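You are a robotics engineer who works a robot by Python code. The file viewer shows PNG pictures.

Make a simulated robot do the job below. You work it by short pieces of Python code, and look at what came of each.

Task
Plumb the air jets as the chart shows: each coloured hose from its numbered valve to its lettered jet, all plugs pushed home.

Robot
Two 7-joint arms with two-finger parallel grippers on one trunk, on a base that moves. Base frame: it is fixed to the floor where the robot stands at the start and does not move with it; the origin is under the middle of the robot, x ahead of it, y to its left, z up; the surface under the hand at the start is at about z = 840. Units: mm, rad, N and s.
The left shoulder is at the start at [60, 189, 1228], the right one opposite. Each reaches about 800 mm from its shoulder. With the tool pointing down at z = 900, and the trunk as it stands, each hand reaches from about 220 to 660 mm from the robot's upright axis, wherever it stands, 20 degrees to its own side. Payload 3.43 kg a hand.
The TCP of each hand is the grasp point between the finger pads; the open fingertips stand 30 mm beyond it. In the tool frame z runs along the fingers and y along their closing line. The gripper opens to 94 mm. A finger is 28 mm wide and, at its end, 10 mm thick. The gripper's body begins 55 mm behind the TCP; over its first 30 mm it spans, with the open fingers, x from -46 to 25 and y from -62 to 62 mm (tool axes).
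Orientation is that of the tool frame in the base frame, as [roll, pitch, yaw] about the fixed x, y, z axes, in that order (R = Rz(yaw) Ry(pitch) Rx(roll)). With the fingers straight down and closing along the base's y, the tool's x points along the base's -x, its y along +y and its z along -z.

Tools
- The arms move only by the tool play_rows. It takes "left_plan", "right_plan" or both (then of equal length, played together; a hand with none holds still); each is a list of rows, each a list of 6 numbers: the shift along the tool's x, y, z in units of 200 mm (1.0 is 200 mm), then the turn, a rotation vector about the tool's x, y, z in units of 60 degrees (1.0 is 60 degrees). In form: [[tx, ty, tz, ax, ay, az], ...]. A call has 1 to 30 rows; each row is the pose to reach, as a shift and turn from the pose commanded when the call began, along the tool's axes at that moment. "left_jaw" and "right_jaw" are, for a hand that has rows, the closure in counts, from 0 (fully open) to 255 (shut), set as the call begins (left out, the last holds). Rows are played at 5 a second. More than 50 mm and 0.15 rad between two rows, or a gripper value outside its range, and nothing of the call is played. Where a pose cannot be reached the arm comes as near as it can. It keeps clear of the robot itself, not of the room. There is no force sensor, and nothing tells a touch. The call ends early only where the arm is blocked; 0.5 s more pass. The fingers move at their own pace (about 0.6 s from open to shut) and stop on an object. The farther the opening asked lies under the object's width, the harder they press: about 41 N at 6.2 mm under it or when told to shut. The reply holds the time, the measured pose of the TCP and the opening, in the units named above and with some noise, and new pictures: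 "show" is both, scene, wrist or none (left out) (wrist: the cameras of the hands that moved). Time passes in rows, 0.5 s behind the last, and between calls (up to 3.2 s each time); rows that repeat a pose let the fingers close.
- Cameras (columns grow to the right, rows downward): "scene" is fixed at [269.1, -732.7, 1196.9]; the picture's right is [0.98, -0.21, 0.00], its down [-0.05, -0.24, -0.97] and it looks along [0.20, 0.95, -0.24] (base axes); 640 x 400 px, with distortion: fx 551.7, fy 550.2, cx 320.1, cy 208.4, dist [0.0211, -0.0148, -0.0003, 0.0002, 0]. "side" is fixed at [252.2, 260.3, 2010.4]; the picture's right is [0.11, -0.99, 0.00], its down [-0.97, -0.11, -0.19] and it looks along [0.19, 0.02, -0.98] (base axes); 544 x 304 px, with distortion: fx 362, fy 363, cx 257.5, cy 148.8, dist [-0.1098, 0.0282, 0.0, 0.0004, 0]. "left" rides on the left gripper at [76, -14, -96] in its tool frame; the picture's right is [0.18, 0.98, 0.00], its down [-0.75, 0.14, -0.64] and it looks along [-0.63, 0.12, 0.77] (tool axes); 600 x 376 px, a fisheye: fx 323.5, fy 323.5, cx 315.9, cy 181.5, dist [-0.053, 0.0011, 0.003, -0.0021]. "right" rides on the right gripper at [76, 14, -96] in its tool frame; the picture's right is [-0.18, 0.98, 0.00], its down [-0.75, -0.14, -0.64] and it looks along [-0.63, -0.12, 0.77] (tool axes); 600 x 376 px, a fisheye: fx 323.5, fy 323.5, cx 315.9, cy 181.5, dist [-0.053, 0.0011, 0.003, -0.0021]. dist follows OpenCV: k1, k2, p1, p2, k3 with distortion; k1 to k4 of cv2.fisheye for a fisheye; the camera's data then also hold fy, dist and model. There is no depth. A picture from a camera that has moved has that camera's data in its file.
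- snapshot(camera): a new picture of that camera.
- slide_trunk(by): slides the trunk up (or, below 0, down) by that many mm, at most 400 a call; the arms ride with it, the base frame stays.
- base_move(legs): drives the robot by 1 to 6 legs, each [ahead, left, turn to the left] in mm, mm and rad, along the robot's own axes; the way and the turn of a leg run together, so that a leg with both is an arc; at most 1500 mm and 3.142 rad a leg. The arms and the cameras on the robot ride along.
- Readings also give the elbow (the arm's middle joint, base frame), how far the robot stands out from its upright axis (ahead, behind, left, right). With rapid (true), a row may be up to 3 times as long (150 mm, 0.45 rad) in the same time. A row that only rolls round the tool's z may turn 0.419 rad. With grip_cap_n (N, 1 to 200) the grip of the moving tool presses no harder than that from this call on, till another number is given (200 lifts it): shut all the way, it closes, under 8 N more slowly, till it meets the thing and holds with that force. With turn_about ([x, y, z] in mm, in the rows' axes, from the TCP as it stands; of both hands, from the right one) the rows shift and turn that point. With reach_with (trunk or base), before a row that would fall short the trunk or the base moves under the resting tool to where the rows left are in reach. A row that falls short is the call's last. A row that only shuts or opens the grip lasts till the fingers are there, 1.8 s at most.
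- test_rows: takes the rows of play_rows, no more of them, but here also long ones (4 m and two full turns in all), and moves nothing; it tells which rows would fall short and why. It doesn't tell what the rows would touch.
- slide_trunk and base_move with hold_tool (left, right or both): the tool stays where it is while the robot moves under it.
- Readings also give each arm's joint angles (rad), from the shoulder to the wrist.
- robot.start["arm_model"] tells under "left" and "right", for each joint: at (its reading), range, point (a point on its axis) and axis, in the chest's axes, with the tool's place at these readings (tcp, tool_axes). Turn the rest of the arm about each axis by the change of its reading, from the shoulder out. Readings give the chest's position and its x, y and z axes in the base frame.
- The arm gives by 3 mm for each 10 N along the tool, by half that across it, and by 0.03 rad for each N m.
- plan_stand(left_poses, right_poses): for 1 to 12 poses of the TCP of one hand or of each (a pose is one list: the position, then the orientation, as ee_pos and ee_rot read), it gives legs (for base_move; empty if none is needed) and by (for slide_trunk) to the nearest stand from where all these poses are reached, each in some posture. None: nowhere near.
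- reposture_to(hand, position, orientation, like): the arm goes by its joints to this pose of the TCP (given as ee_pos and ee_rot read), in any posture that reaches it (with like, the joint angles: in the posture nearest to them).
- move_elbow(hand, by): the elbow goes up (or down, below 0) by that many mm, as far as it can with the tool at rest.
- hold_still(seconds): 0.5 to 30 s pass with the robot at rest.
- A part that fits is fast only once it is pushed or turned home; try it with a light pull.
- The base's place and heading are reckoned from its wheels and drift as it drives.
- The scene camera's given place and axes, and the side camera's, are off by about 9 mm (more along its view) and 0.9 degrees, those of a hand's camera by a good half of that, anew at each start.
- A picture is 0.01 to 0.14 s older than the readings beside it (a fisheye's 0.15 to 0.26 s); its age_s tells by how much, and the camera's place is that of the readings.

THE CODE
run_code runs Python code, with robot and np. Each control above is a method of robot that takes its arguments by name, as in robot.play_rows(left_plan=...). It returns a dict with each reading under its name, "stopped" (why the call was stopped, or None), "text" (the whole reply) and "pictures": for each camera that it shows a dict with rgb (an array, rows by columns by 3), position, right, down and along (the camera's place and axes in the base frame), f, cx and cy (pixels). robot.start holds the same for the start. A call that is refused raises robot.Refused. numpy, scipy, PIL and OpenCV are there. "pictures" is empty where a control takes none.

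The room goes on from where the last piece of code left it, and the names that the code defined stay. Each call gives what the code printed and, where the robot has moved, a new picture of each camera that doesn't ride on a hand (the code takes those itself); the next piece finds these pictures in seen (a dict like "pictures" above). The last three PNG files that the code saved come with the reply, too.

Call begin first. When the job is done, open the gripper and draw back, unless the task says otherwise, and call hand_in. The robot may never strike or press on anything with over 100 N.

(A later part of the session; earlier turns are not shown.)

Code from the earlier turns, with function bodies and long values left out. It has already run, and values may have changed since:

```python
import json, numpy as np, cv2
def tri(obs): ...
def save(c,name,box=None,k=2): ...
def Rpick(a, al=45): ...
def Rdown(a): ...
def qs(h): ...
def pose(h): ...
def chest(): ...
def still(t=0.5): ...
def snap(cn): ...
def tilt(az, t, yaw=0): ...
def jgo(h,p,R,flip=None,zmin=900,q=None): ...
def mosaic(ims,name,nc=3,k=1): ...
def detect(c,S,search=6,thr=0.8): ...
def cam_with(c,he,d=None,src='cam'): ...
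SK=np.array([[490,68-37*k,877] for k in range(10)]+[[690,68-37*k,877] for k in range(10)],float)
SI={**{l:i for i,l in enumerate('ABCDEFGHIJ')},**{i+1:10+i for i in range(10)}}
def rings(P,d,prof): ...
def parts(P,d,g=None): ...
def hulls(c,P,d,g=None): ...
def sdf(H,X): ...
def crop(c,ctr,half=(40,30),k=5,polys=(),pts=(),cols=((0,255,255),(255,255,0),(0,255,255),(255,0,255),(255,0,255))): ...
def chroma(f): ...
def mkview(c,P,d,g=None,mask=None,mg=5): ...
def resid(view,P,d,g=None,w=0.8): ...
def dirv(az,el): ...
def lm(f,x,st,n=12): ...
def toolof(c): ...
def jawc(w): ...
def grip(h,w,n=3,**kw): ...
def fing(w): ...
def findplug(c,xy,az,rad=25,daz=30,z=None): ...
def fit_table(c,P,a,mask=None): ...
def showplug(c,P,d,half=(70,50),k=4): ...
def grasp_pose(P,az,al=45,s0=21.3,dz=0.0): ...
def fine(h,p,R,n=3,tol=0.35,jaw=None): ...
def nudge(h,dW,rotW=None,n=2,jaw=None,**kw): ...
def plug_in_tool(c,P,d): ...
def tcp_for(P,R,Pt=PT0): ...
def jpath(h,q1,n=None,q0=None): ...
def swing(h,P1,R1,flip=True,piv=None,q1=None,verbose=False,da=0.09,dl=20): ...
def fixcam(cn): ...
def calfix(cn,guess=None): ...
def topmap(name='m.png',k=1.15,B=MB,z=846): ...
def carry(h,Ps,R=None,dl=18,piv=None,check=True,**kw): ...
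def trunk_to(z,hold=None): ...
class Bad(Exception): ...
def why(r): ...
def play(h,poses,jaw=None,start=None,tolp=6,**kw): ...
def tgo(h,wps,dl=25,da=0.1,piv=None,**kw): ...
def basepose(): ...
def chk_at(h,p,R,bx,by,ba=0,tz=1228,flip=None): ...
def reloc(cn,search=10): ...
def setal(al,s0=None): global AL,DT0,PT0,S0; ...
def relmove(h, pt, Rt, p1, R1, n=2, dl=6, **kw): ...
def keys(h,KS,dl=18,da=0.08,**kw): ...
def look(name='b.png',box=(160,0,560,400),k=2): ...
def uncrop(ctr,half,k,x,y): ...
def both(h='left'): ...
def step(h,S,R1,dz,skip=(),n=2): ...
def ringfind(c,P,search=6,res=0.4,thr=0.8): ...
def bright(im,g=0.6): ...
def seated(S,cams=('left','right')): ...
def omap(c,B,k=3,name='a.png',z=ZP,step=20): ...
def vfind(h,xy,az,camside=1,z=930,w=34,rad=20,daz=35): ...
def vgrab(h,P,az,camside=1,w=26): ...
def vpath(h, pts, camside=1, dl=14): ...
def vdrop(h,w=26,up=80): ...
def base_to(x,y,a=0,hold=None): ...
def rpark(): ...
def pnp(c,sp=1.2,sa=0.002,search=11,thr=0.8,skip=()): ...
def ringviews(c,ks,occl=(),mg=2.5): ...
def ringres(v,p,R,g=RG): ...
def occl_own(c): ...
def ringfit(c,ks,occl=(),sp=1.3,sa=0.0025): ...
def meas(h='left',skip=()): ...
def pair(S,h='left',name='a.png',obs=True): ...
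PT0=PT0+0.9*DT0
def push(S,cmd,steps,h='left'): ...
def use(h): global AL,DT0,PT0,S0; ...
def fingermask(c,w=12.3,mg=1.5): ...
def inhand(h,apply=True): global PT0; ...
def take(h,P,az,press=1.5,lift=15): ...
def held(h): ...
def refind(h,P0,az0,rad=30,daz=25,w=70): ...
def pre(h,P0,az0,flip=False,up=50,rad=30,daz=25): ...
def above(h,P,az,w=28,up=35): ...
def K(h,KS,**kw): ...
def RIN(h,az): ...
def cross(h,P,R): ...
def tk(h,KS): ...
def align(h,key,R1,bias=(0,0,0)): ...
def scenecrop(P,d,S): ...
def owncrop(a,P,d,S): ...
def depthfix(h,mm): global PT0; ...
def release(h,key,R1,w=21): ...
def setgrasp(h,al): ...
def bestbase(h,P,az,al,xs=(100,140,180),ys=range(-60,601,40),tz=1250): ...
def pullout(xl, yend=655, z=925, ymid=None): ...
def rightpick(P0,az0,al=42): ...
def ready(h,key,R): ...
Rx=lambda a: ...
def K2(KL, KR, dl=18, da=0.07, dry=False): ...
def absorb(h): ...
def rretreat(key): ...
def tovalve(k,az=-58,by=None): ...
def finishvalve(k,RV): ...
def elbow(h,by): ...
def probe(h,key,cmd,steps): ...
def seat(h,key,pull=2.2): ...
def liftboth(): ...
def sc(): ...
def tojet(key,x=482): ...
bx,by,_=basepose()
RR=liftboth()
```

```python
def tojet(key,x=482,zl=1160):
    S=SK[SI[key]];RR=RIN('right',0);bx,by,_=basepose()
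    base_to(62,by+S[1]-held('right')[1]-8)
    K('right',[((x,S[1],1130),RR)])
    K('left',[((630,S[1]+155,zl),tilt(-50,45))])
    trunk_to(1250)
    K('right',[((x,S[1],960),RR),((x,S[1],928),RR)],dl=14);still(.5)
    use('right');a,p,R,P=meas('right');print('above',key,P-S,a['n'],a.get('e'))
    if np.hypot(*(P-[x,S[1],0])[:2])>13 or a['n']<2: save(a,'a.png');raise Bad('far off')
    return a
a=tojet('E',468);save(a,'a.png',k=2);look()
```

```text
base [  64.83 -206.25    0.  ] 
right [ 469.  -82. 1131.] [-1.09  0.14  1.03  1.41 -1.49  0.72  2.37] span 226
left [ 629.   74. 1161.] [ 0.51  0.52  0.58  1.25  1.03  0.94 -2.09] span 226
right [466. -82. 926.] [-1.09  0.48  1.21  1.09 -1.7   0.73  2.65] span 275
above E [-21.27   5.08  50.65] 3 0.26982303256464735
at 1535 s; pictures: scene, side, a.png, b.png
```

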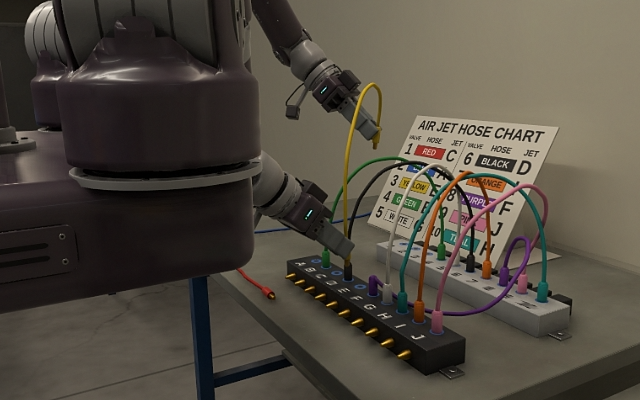

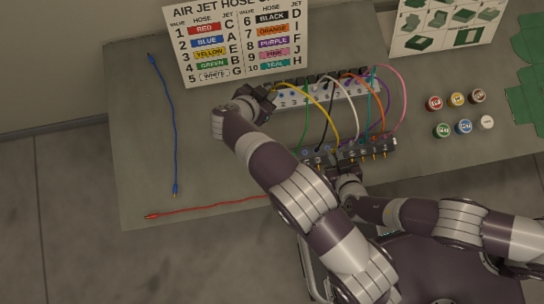

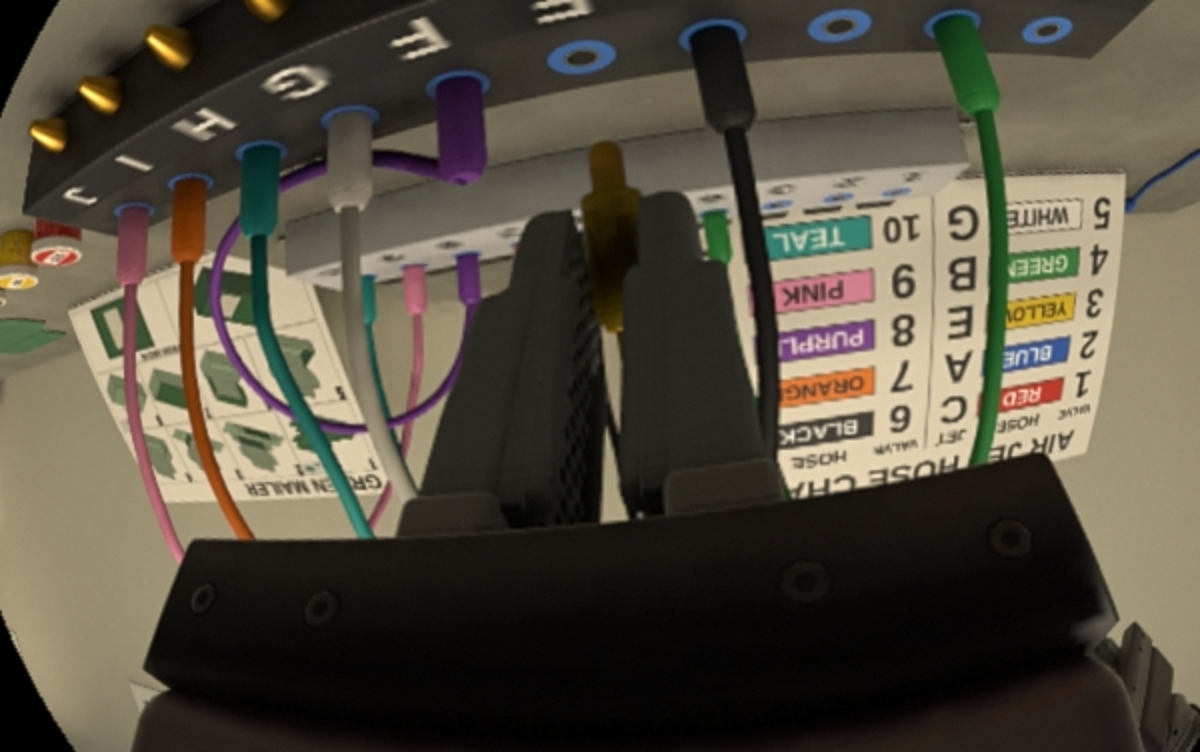

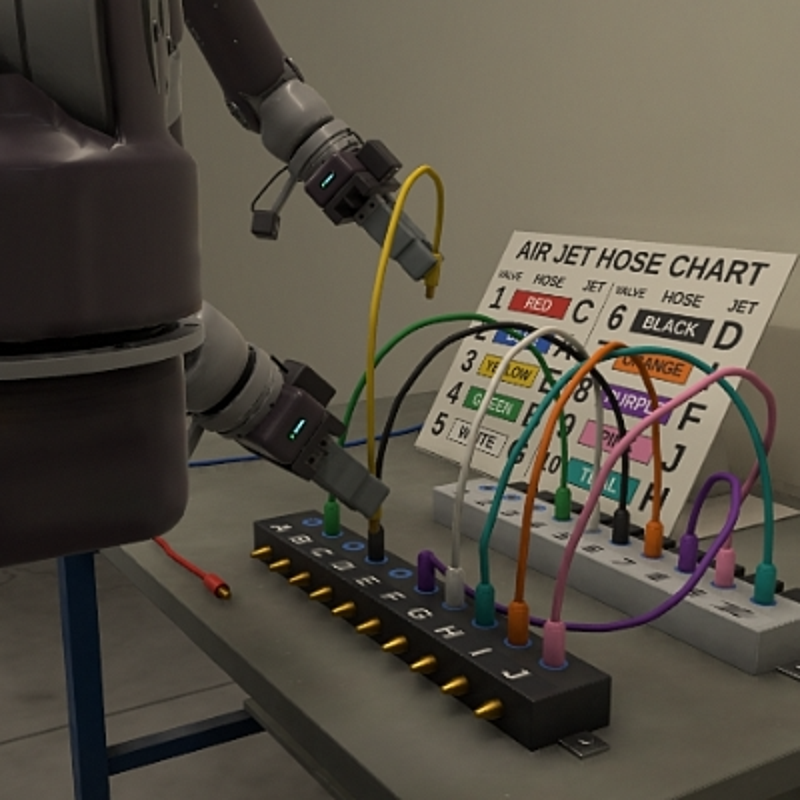

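```python
S=SK[SI['E']]
absorb('right');K('right',[(S+[-12,0,42],RR),(S+[0,0,38],RR)],dl=8);still(.5)
K('left',[((628,72,1070),tilt(-50,47))]) if held('left')[2]>1075 else None
ready('right','E',RR)
```

```text
absorb [1.91 5.04 3.51]
right [492. -80. 916.] [-1.03  0.54  1.2   1.03 -1.74  0.71  2.63] span 269
left [ 629.   70. 1069.] [ 0.51  0.51  0.64  1.25  1.11  0.93 -2.19] span 254
  in hand: axial -0.06 lateral 0.43 e 0.77
  dz 24.0 -> [ 0.63  0.6  26.25] tilt [-0.63  0.19] n 3 e 0.30
  dz 19.0 -> [-0.11  0.11 18.47] tilt [ 0.17 -0.09] n 3 e 0.32
  dz 16.5 -> [ 0.12 -0.59 16.24] tilt [ 0.21 -0.03] n 3 e 0.33
  dz 16.5 -> [-0.49 -0.23 15.38] tilt [ 0.22 -0.07] n 3 e 0.36
at 1540 s; pictures: scene, side, a.png
```

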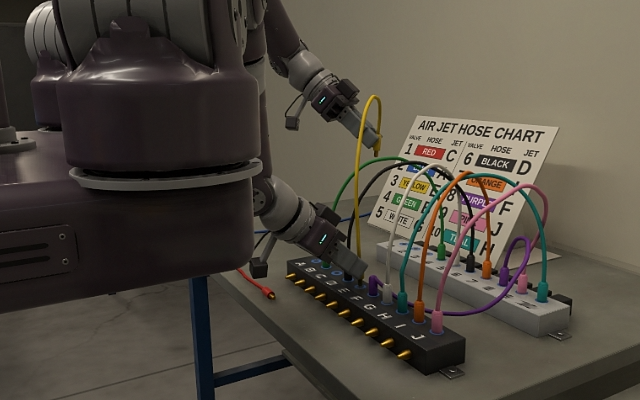

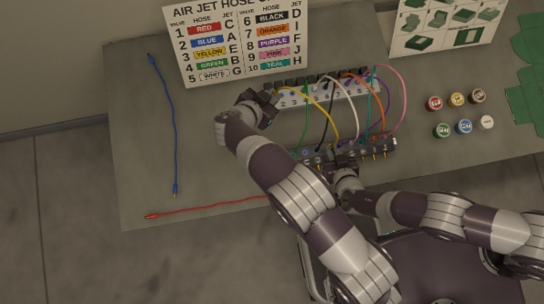

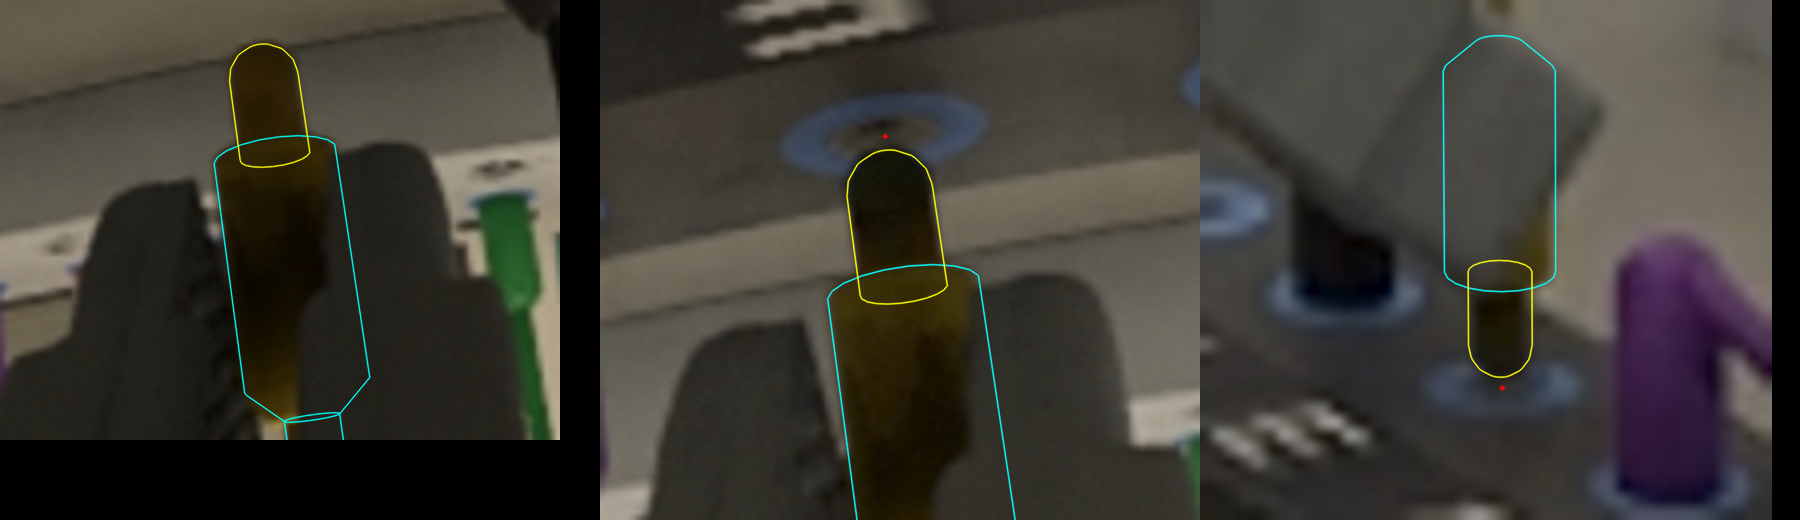

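```python
if seat('right','E'):
    im=release('right','E',RR,19);mosaic([im,bright(crop(snap('scene'),(370,265),(80,60),5),.8)],'a.png',2)
```

```text
11.5:[-0.3, 0.0, 11.4] 8.5:[-0.4, 0.1, 10.2] 6.0:[-0.5, -0.0, 8.4] 2.0:[-0.8, -0.0, 5.6] -2.0:[-1.2, 0.0, 4.3] -5.0:[-3.1, -0.6, 1.0] -7.5:[-2.9, -0.6, 1.0] 0.0:[-2.2, -0.6, 0.8] 2.2:[-1.7, -0.6, 0.7] -7.5:[-2.5, -0.6, 0.8] -1.5:[-2.1, -0.5, 0.7]
  seated at 0.99, in pull 0.73, end 0.74 HOLDS
at 1557 s; pictures: scene, side, a.png
```

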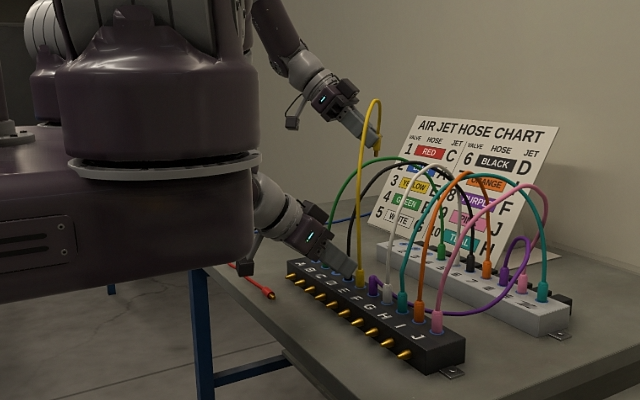

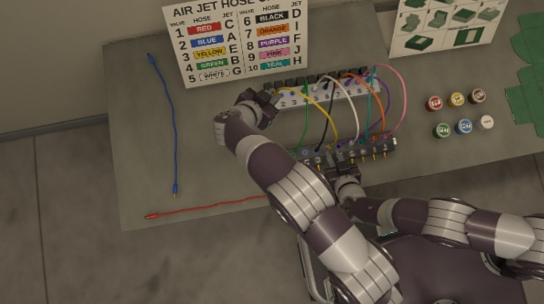

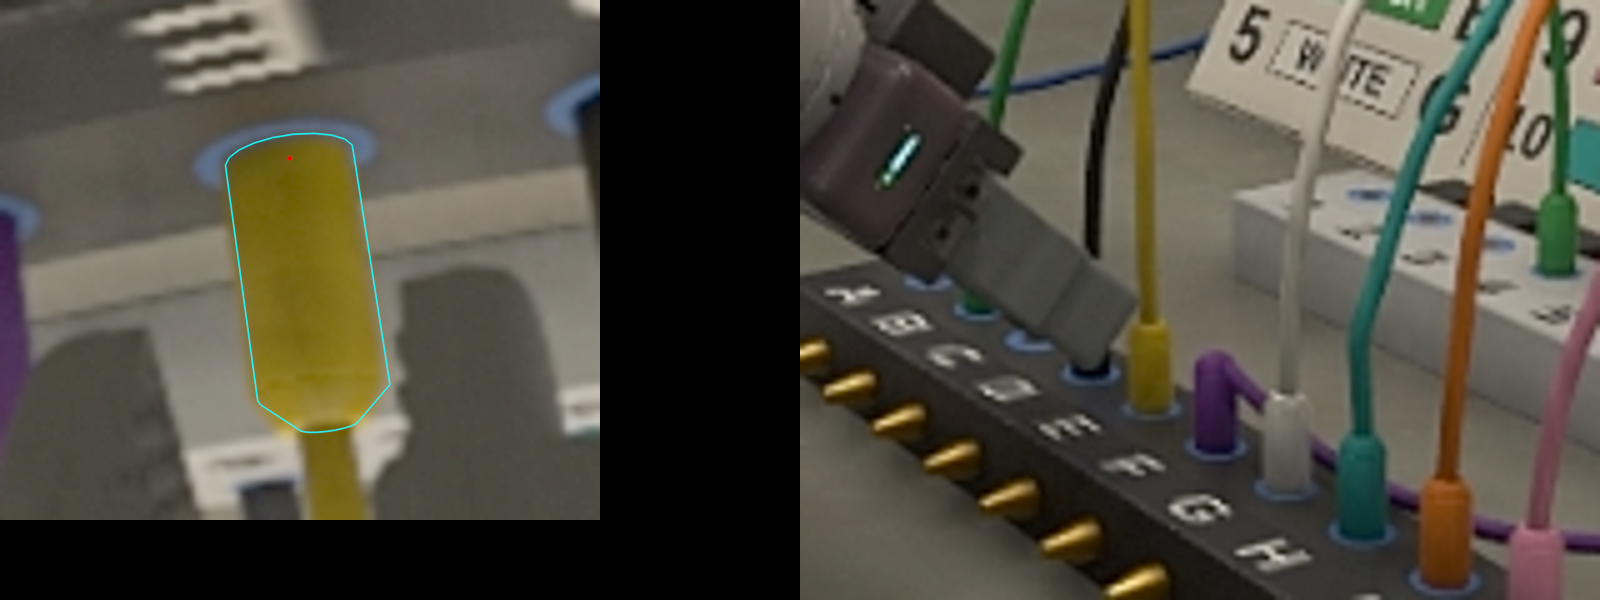

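```python
trunk_to(1255,'both')
rretreat('E')
RV=tovalve(3)
absorb('left')
ready('left',3,RV)
look()
```

```text
right [ 395. -100. 1128.] [-0.81  0.37  0.18  1.73 -0.    0.86  0.81] span 295
base [150.23  54.23   0.  ] 
left [689.  -4. 917.] [-0.24  0.68  1.13  0.88  1.95  0.62 -2.6 ] span 484
above 3 [-1.93  4.06 40.33] 3 0.2229553379865665
absorb [-1.17  3.1  -0.86]
  in hand: axial -0.26 lateral -0.41 e 0.70
  dz 24.0 -> [ 0.38  1.32 25.98] tilt [ 0.02 -0.23] n 3 e 0.29
  dz 19.0 -> [ 0.34 -0.46 17.75] tilt [-0.14  0.47] n 3 e 0.40
  dz 16.5 -> [-0.56 -0.28 15.99] tilt [-0.21  0.24] n 3 e 0.39
  dz 16.5 -> [ 0.32  0.42 16.01] tilt [ 0.   -0.32] n 3 e 0.38
at 1585 s; pictures: scene, side, a.png, b.png
```

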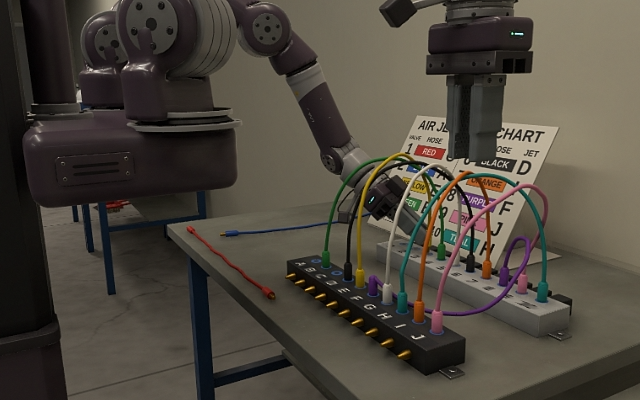

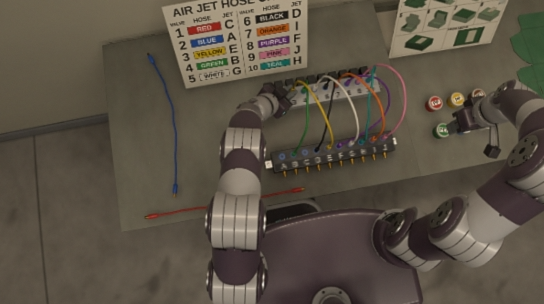

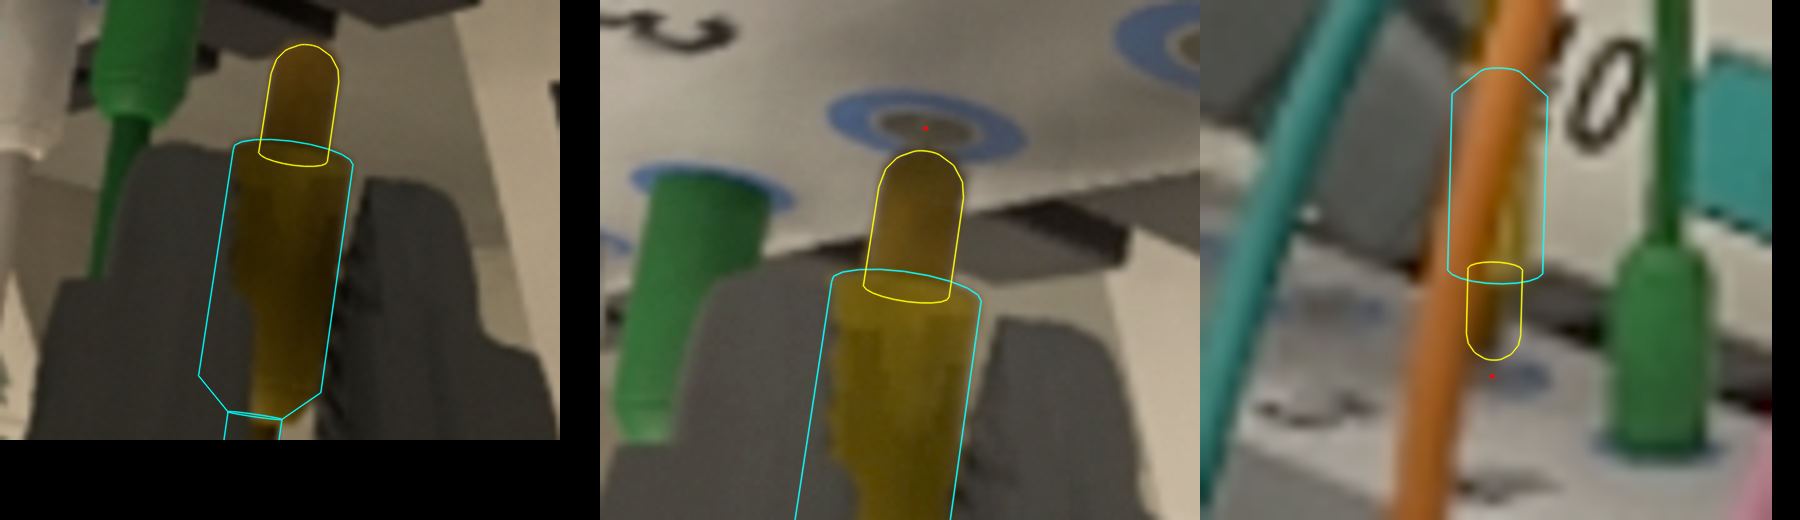

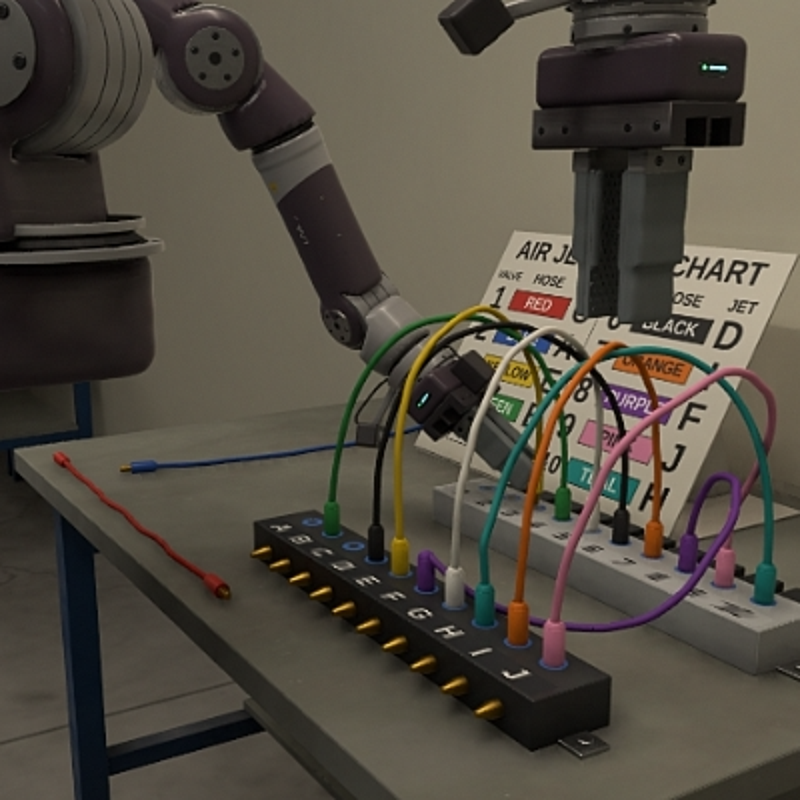

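```python
depthfix('left',0.9);S=SK[SI[3]]
for i in range(4):
    a,p,R,P=meas('left');e=P-S;print(e)
    if np.hypot(*e[:2])<0.5: break
    relmove('left',p,R,S+[0,0,16]-RV@PT0,RV,dl=4)
finishvalve(3,RV)
```

```text
[-0.15  1.17 16.  ]
[-0.47 -0.08 15.74]
   11.5:[-0.4, 0.1, 12.4] 8.5:[0.4, -0.3, 10.5] 6.0:[0.5, -0.4, 8.7] 2.0:[0.5, -0.5, 5.7] -2.0:[0.6, -0.4, 4.1] -5.0:[0.6, -0.3, 1.4] -7.5:[0.4, -0.2, -0.3] -9.5:[0.4, -0.3, -0.4] 0.0:[0.5, -0.3, -0.4] 2.2:[0.5, -0.3, -0.3] -7.5:[0.5, -0.4, -0.2] -1.5:[0.5, -0.4, -0.3]
  seated at -0.38, in pull -0.30, end -0.31 HOLDS
at 1600 s; pictures: scene, side, a.png
```

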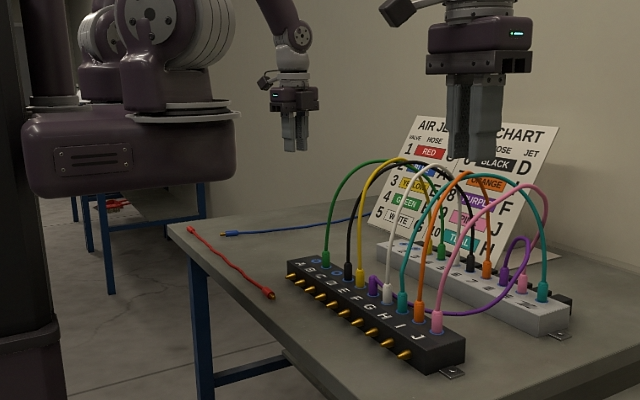

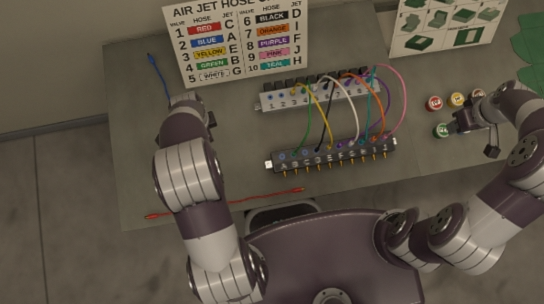

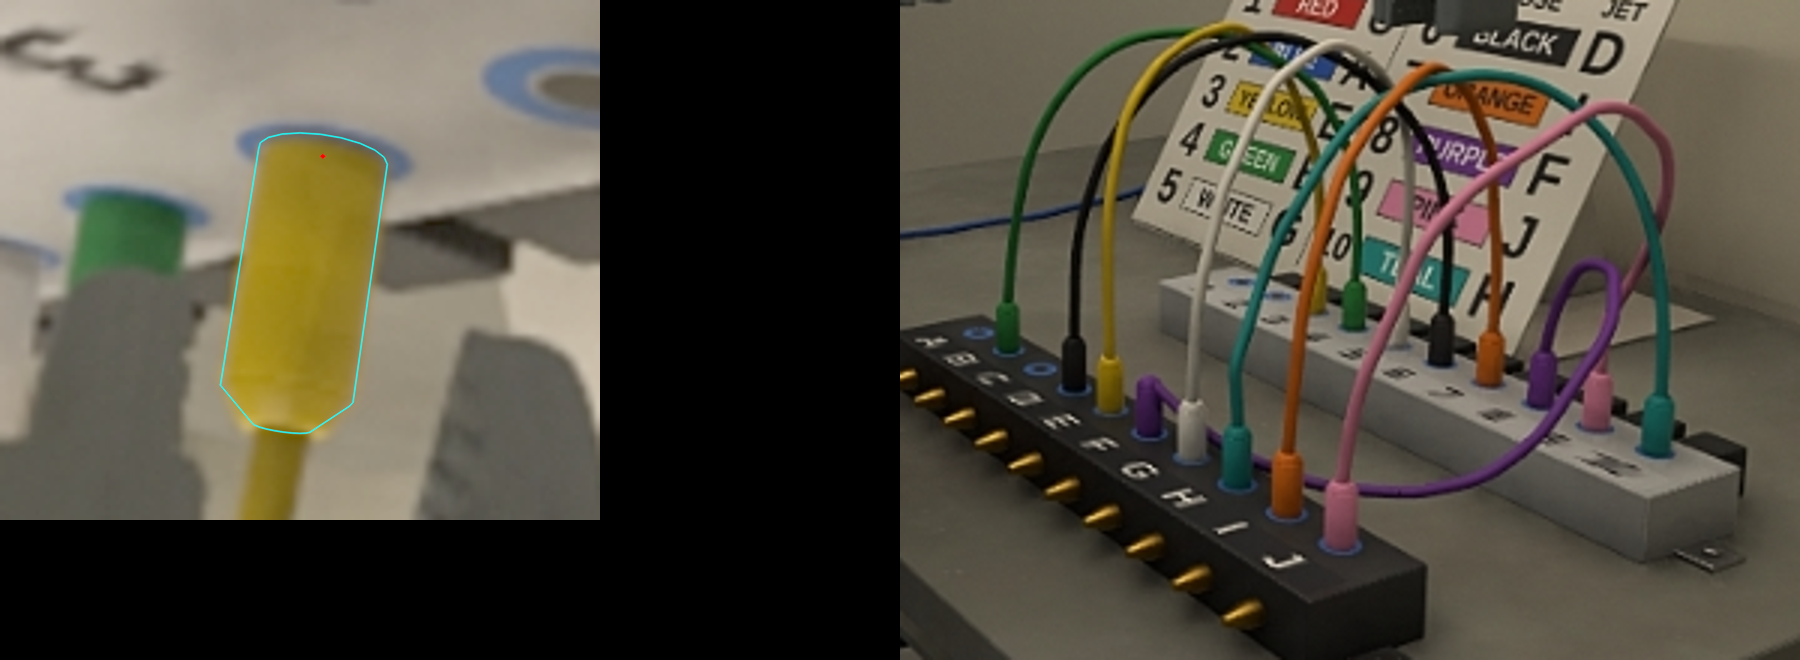

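```python
for al in(42,40):
    for tz in(1250,1295):
        print(al,tz,bestbase('left',(440,427),172,al,xs=(100,140,190),ys=range(180,521,40),tz=tz))
print(qs('left'),qs('right'),pose('right')[0],chest()[0])
```

```text
42 1250 [(0.19, 190, 260), (0.19, 190, 220), (0.19, 190, 180), (0.11, 190, 300), (-0.03, 140, 180), (-0.04, 140, 340)]
42 1295 [(0.19, 190, 300), (0.19, 190, 260), (0.19, 190, 220), (0.19, 190, 180), (0.04, 140, 220), (-0.03, 140, 180)]
40 1250 [(0.23, 190, 300), (0.23, 190, 260), (0.23, 190, 220), (0.23, 190, 180), (0.08, 140, 180), (0.07, 140, 260)]
40 1295 [(0.23, 190, 300), (0.23, 190, 260), (0.23, 190, 220), (0.23, 190, 180), (0.08, 140, 180), (0.07, 140, 260)]
[ 0.1   0.26  0.62  1.72  0.01  0.55 -1.51] [ 0.79  0.08  0.48  1.9  -0.    0.68 -0.78] [ 440.05 -361.65 1152.38] [ 150.03   53.51 1271.18]
at 1600 s; pictures: none, as the robot has not moved
```

```python
trunk_to(1297)
base_to(192,265)
setgrasp('left',42)
print(pose('left')[0],pose('right')[0])
jgo('left',(500,420,1030),Rdown(172),flip=False,zmin=930)
P,az=pre('left',(440,427),172)
```

```text
base [190.33 261.24   0.01] 
[ 603.71  485.21 1107.08] [ 481.26 -157.93 1176.88]
found 6.0 [442.14 424.18 848.  ] 165.82959763592328 0.8457730565367615 [-0.13  1.24  0.15  1.7  -0.01  0.78 -0.  ]
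at 1611 s; pictures: scene, side, a.png
```

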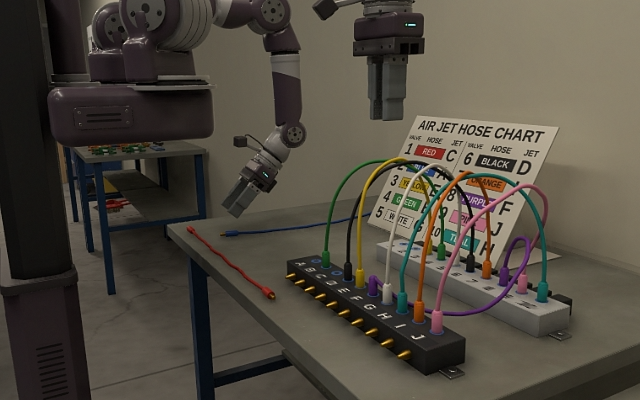

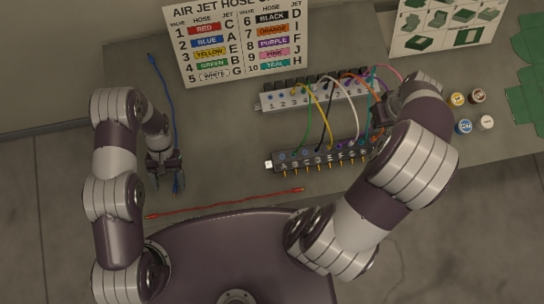

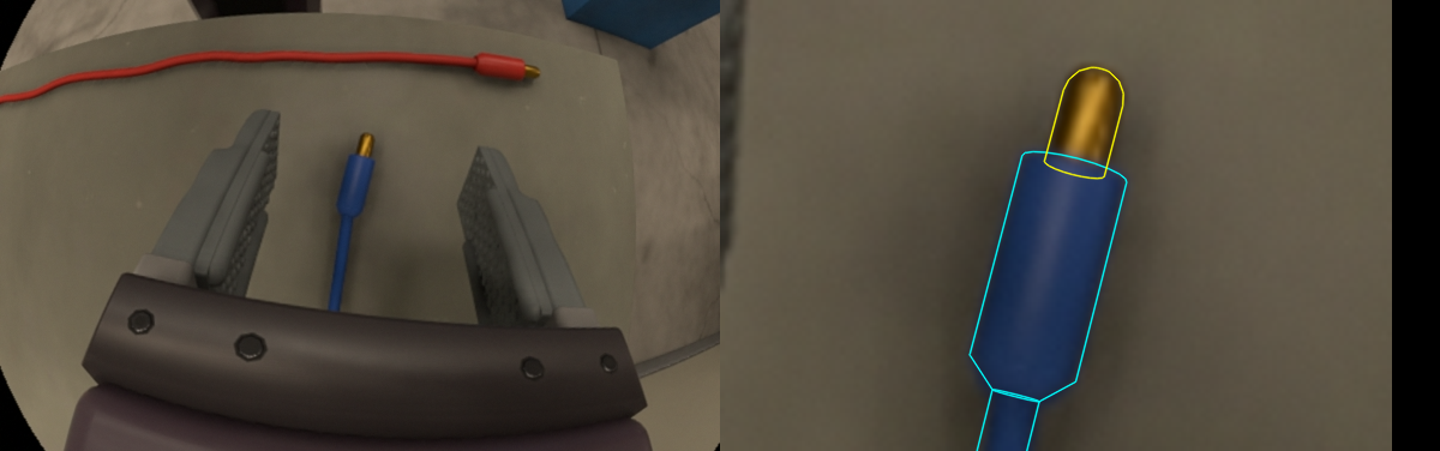

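```python
above('left',P,az);take('left',P,az)
```

```text
at [442.4  425.72 848.  ] 165.9 0.99 tool err [ 1.5  -0.78 15.59]
  at [443.86 425.64 848.  ] 166.0 1.0 tool err [-0.86  0.33  2.44]
  before closing: err [-1.    0.29 -0.77] [-0.18  1.41  0.15  1.54 -0.06  0.77 -0.01]
  opening 12.1
  in hand: axial 0.39 lateral 0.25 e 1.05
at 1617 s; pictures: scene, side, a.png
```

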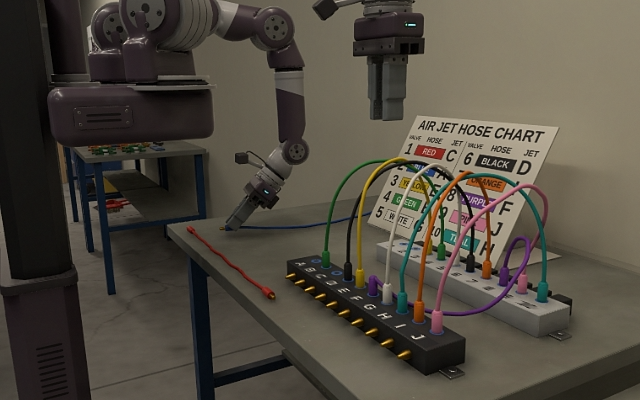

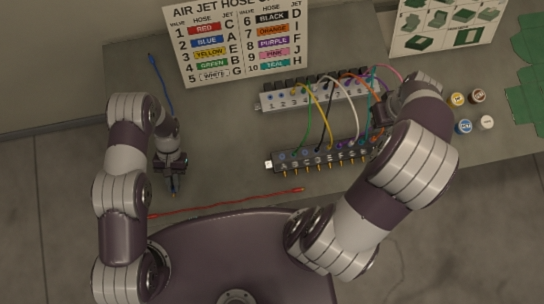

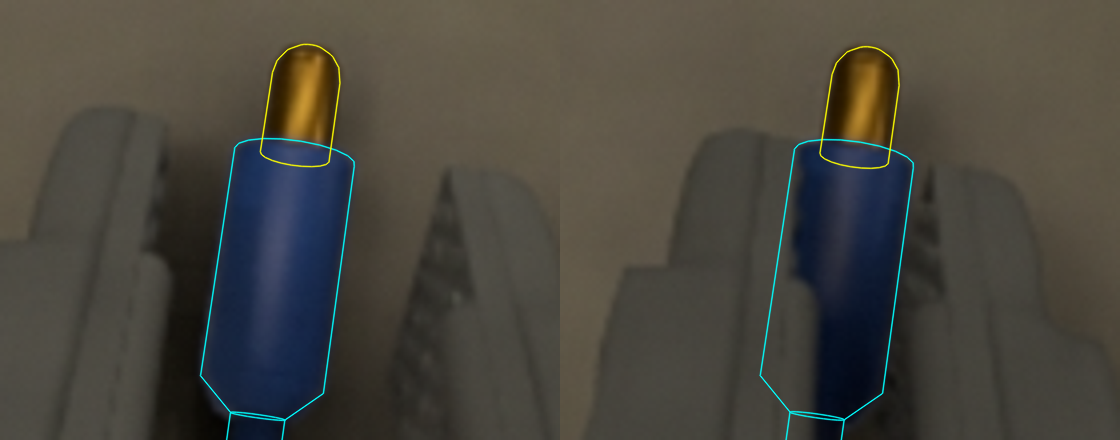

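```python
K('left',[((480,440,930),Rpick(166,28)),((580,480,1060),Rdown(166))],dl=14)
trunk_to(1400)
K('left',[((600,490,1265),Rdown(166))],dl=14);still(1)
look(box=(100,0,500,400))
```

```text
left [ 579.  479. 1059.] [ 0.08  0.53  0.13  2.11 -0.01  0.38 -0.32] span 651
left [ 599.  491. 1267.] [ 0.11  0.38 -0.03  2.04  0.    0.75 -0.36] span 662
at 1628 s; pictures: scene, side, b.png
```

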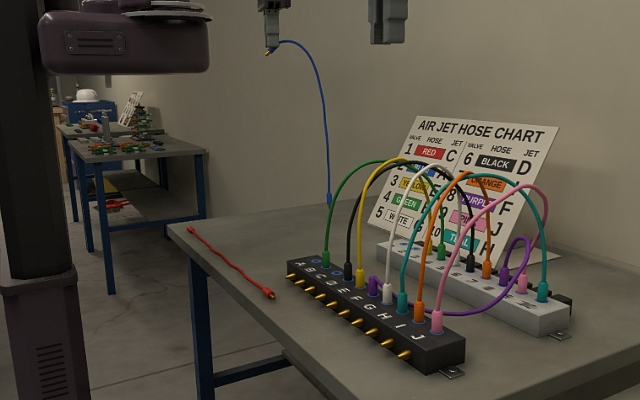

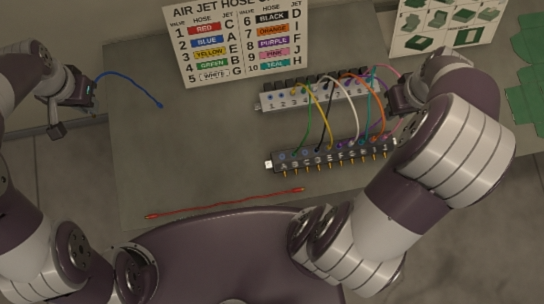

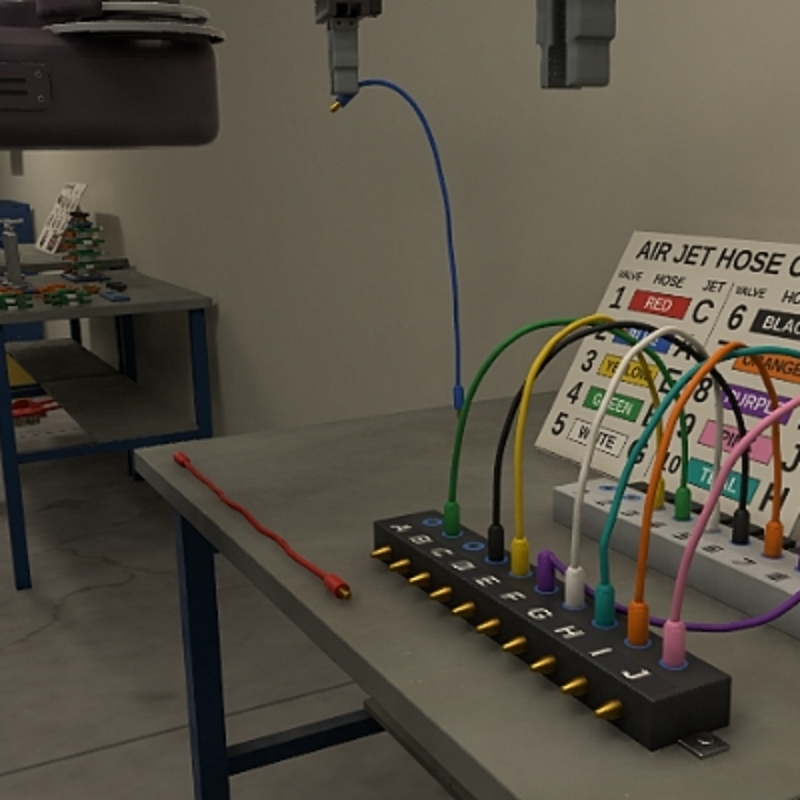

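```python
K('left',[((575,480,1260),Rdown(92))],dl=10,da=0.05)
base_to(136,300,0,'left')
K('left',[((565,325,1250),Rdown(92))],dl=10);still(1.5)
cs=snap('scene');cd=snap('side')
mosaic([crop(cs,(300,160),(100,110),3),crop(cd,(230,130),(100,110),3)],'a.png',2)
```

```text
left [ 576.  479. 1258.] [ 0.07  0.29  0.03  2.14 -0.    0.68 -1.61] span 646
base [138.21 299.67   0.  ] 
left [ 565.  325. 1250.] [-0.43  0.5   0.01  1.83  0.01  0.79 -1.11] span 469
at 1645 s; pictures: scene, side, a.png
```

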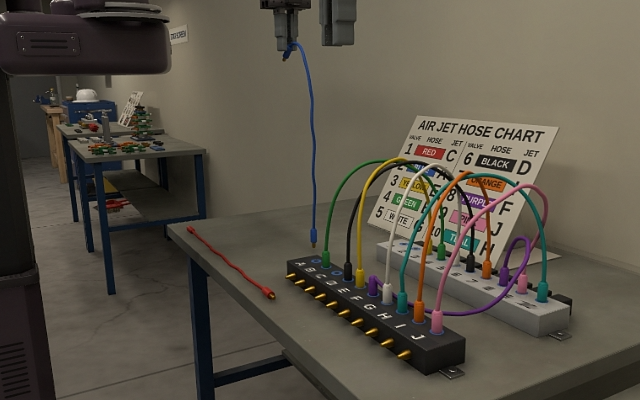

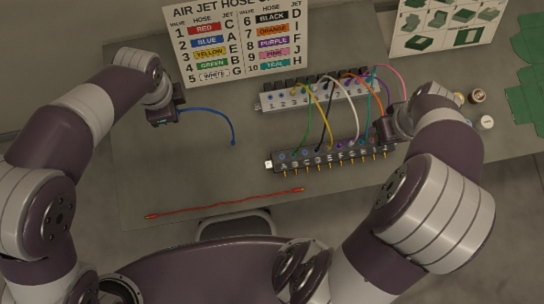

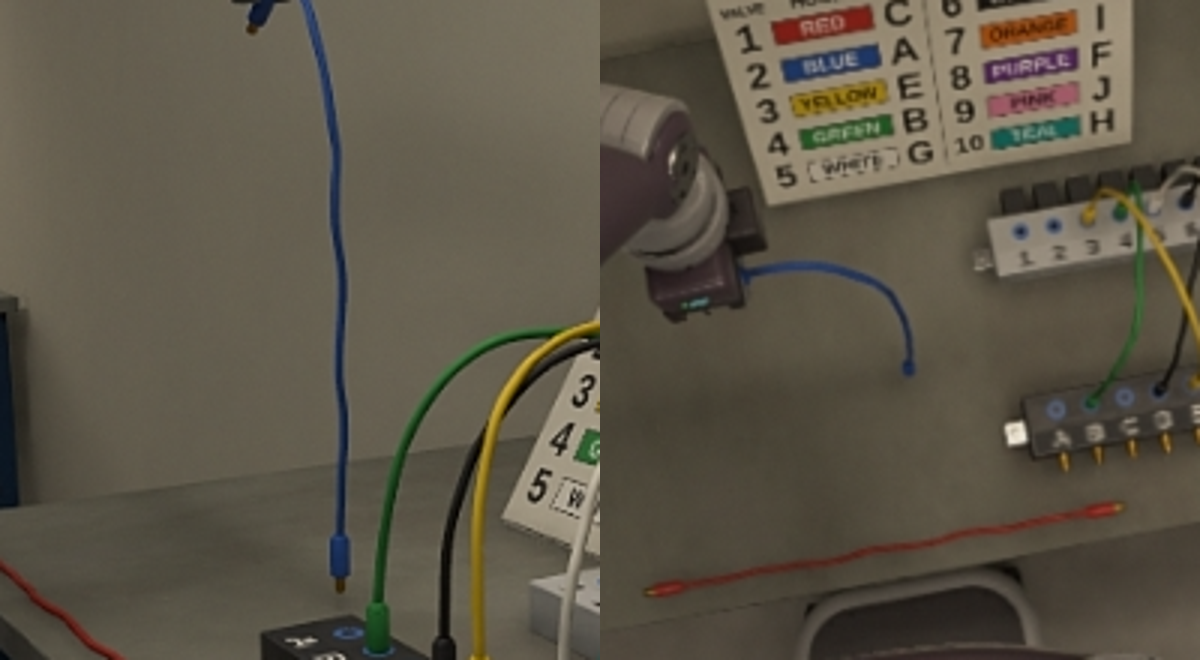

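```python
T,e=tri([(cs,uncrop((300,160),(100,110),3,340,592)),(cd,uncrop((230,130),(100,110),3,909-600,372))]);print(T,e)
H=held('left');y0=H[1]+(165-T[1]);z0=H[2]-(T[2]-841)
assert abs(T[0]-565)<25 and 845<T[2]<900
K('left',[((565,y0,H[2]),Rdown(92))],dl=8);still(1)
K('left',[((565,y0+15,z0-6),Rdown(92)),((565,420,1168),Rdown(90))],dl=9)
trunk_to(1330,'left')
base_to(136,500,0,'left')
K('left',[((562,540,1060),Rdown(90))],dl=10)
trunk_to(1260,'left')
K('left',[((558,615,965),tilt(-90,12)),((555,655,925),tilt(-88,32))],dl=10);still(.5)
topmap()
```

```text
[562.73 214.51 851.56] [array([ 0.2, -0. ]), array([-0. ,  0.1])]
left [ 564.  275. 1249.] [-0.54  0.57 -0.    1.74  0.    0.84 -1.  ] span 420
left [ 565.  422. 1167.] [-0.2   0.55  0.16  1.93  0.01  0.5  -1.37] span 564
base [133.34 503.29   0.  ] 
left [ 563.  539. 1060.] [-0.41  0.67  0.22  1.77  0.    0.48 -1.17] span 491
left [554. 654. 925.] [ 0.24  0.68  0.65  1.56  1.03  0.65 -2.73] span 610
at 1673 s; pictures: scene, side, m.png
```

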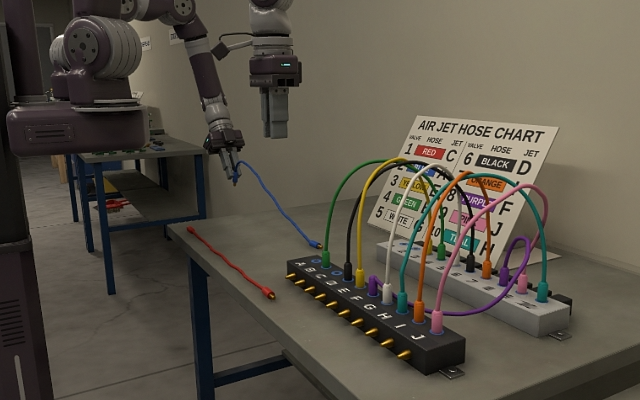

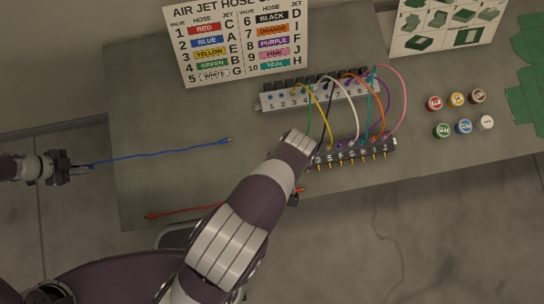

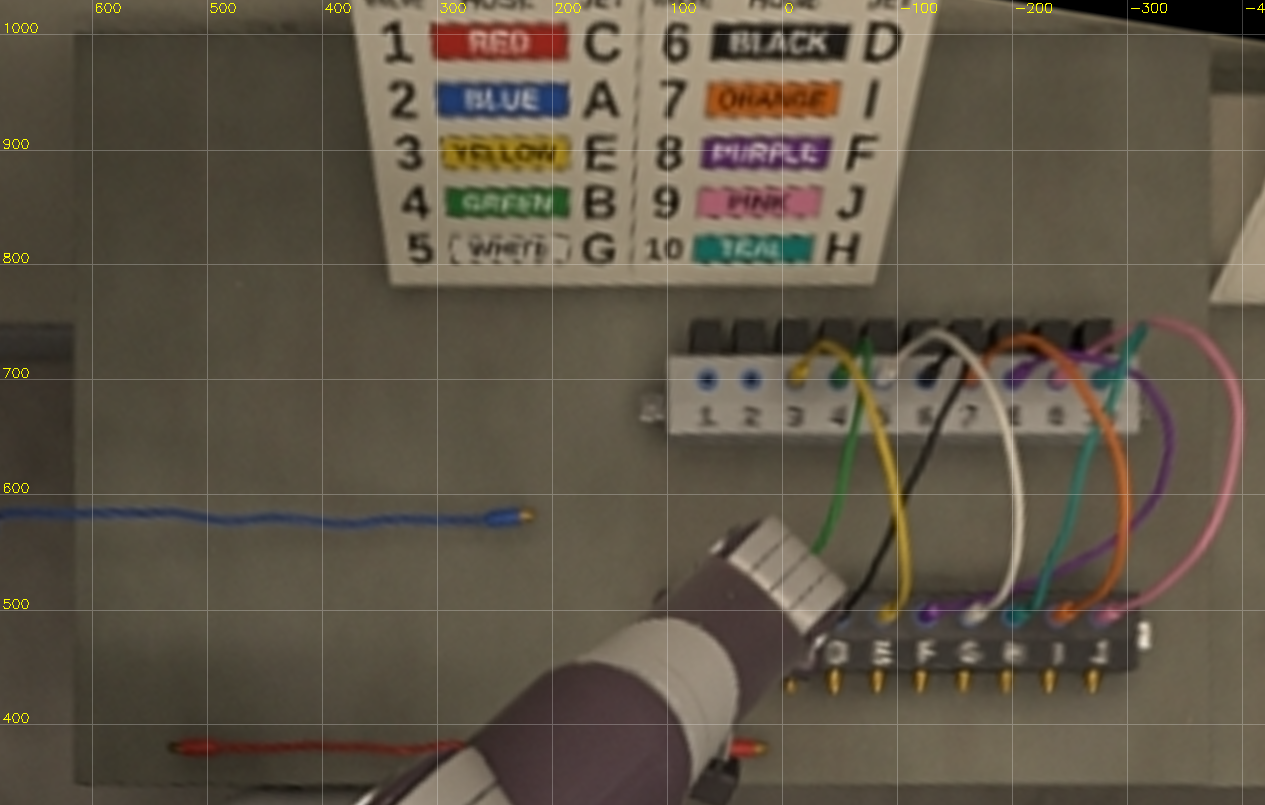

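```python
rightpick((581,228),-86)
RR=liftboth()
look(box=(0,0,400,400))
```

```text
found 5.1 [581.66 227.37 848.  ] -83.16453506843577 0.9715375188566947 [-0.22  0.96  0.64  1.32 -1.19  0.79 -0.32]
  at [582.25 227.87 848.  ] -83.2 1.04 tool err [-0.17  0.58 15.15]
  at [580.79 227.24 848.  ] -83.2 1.04 tool err [ 0.86 -0.63  3.04]
  before closing: err [-0.13  0.9  -1.76] [-0.22  1.11  0.66  1.19 -1.28  0.77 -0.26]
  opening 12.6
  in hand: axial 1.19 lateral 0.64 e 1.18
right [ 590.  300. 1001.] [ 0.02  0.65  0.28  1.75  0.    0.46 -1.42] span 365
left [ 621.  590. 1039.] [ 0.08  0.57  0.53  1.5   0.93  0.8  -2.33] span 296
right [ 571.  300. 1110.] [ 0.04  0.5   0.22  1.85  0.    0.58 -0.21] span 303
left [ 690.  509. 1136.] [-0.08  0.59  0.44  1.42  1.17  0.73 -2.08] span 242
left [ 704.  786. 1134.] [ 0.49  0.64  0.45  1.32  1.05  0.87 -2.13]
right [ 559.  631. 1135.] [-1.04  0.15  1.05  1.33 -1.46  0.71  2.28]
at 1702 s; pictures: scene, side, f.png, a.png, b.png
```

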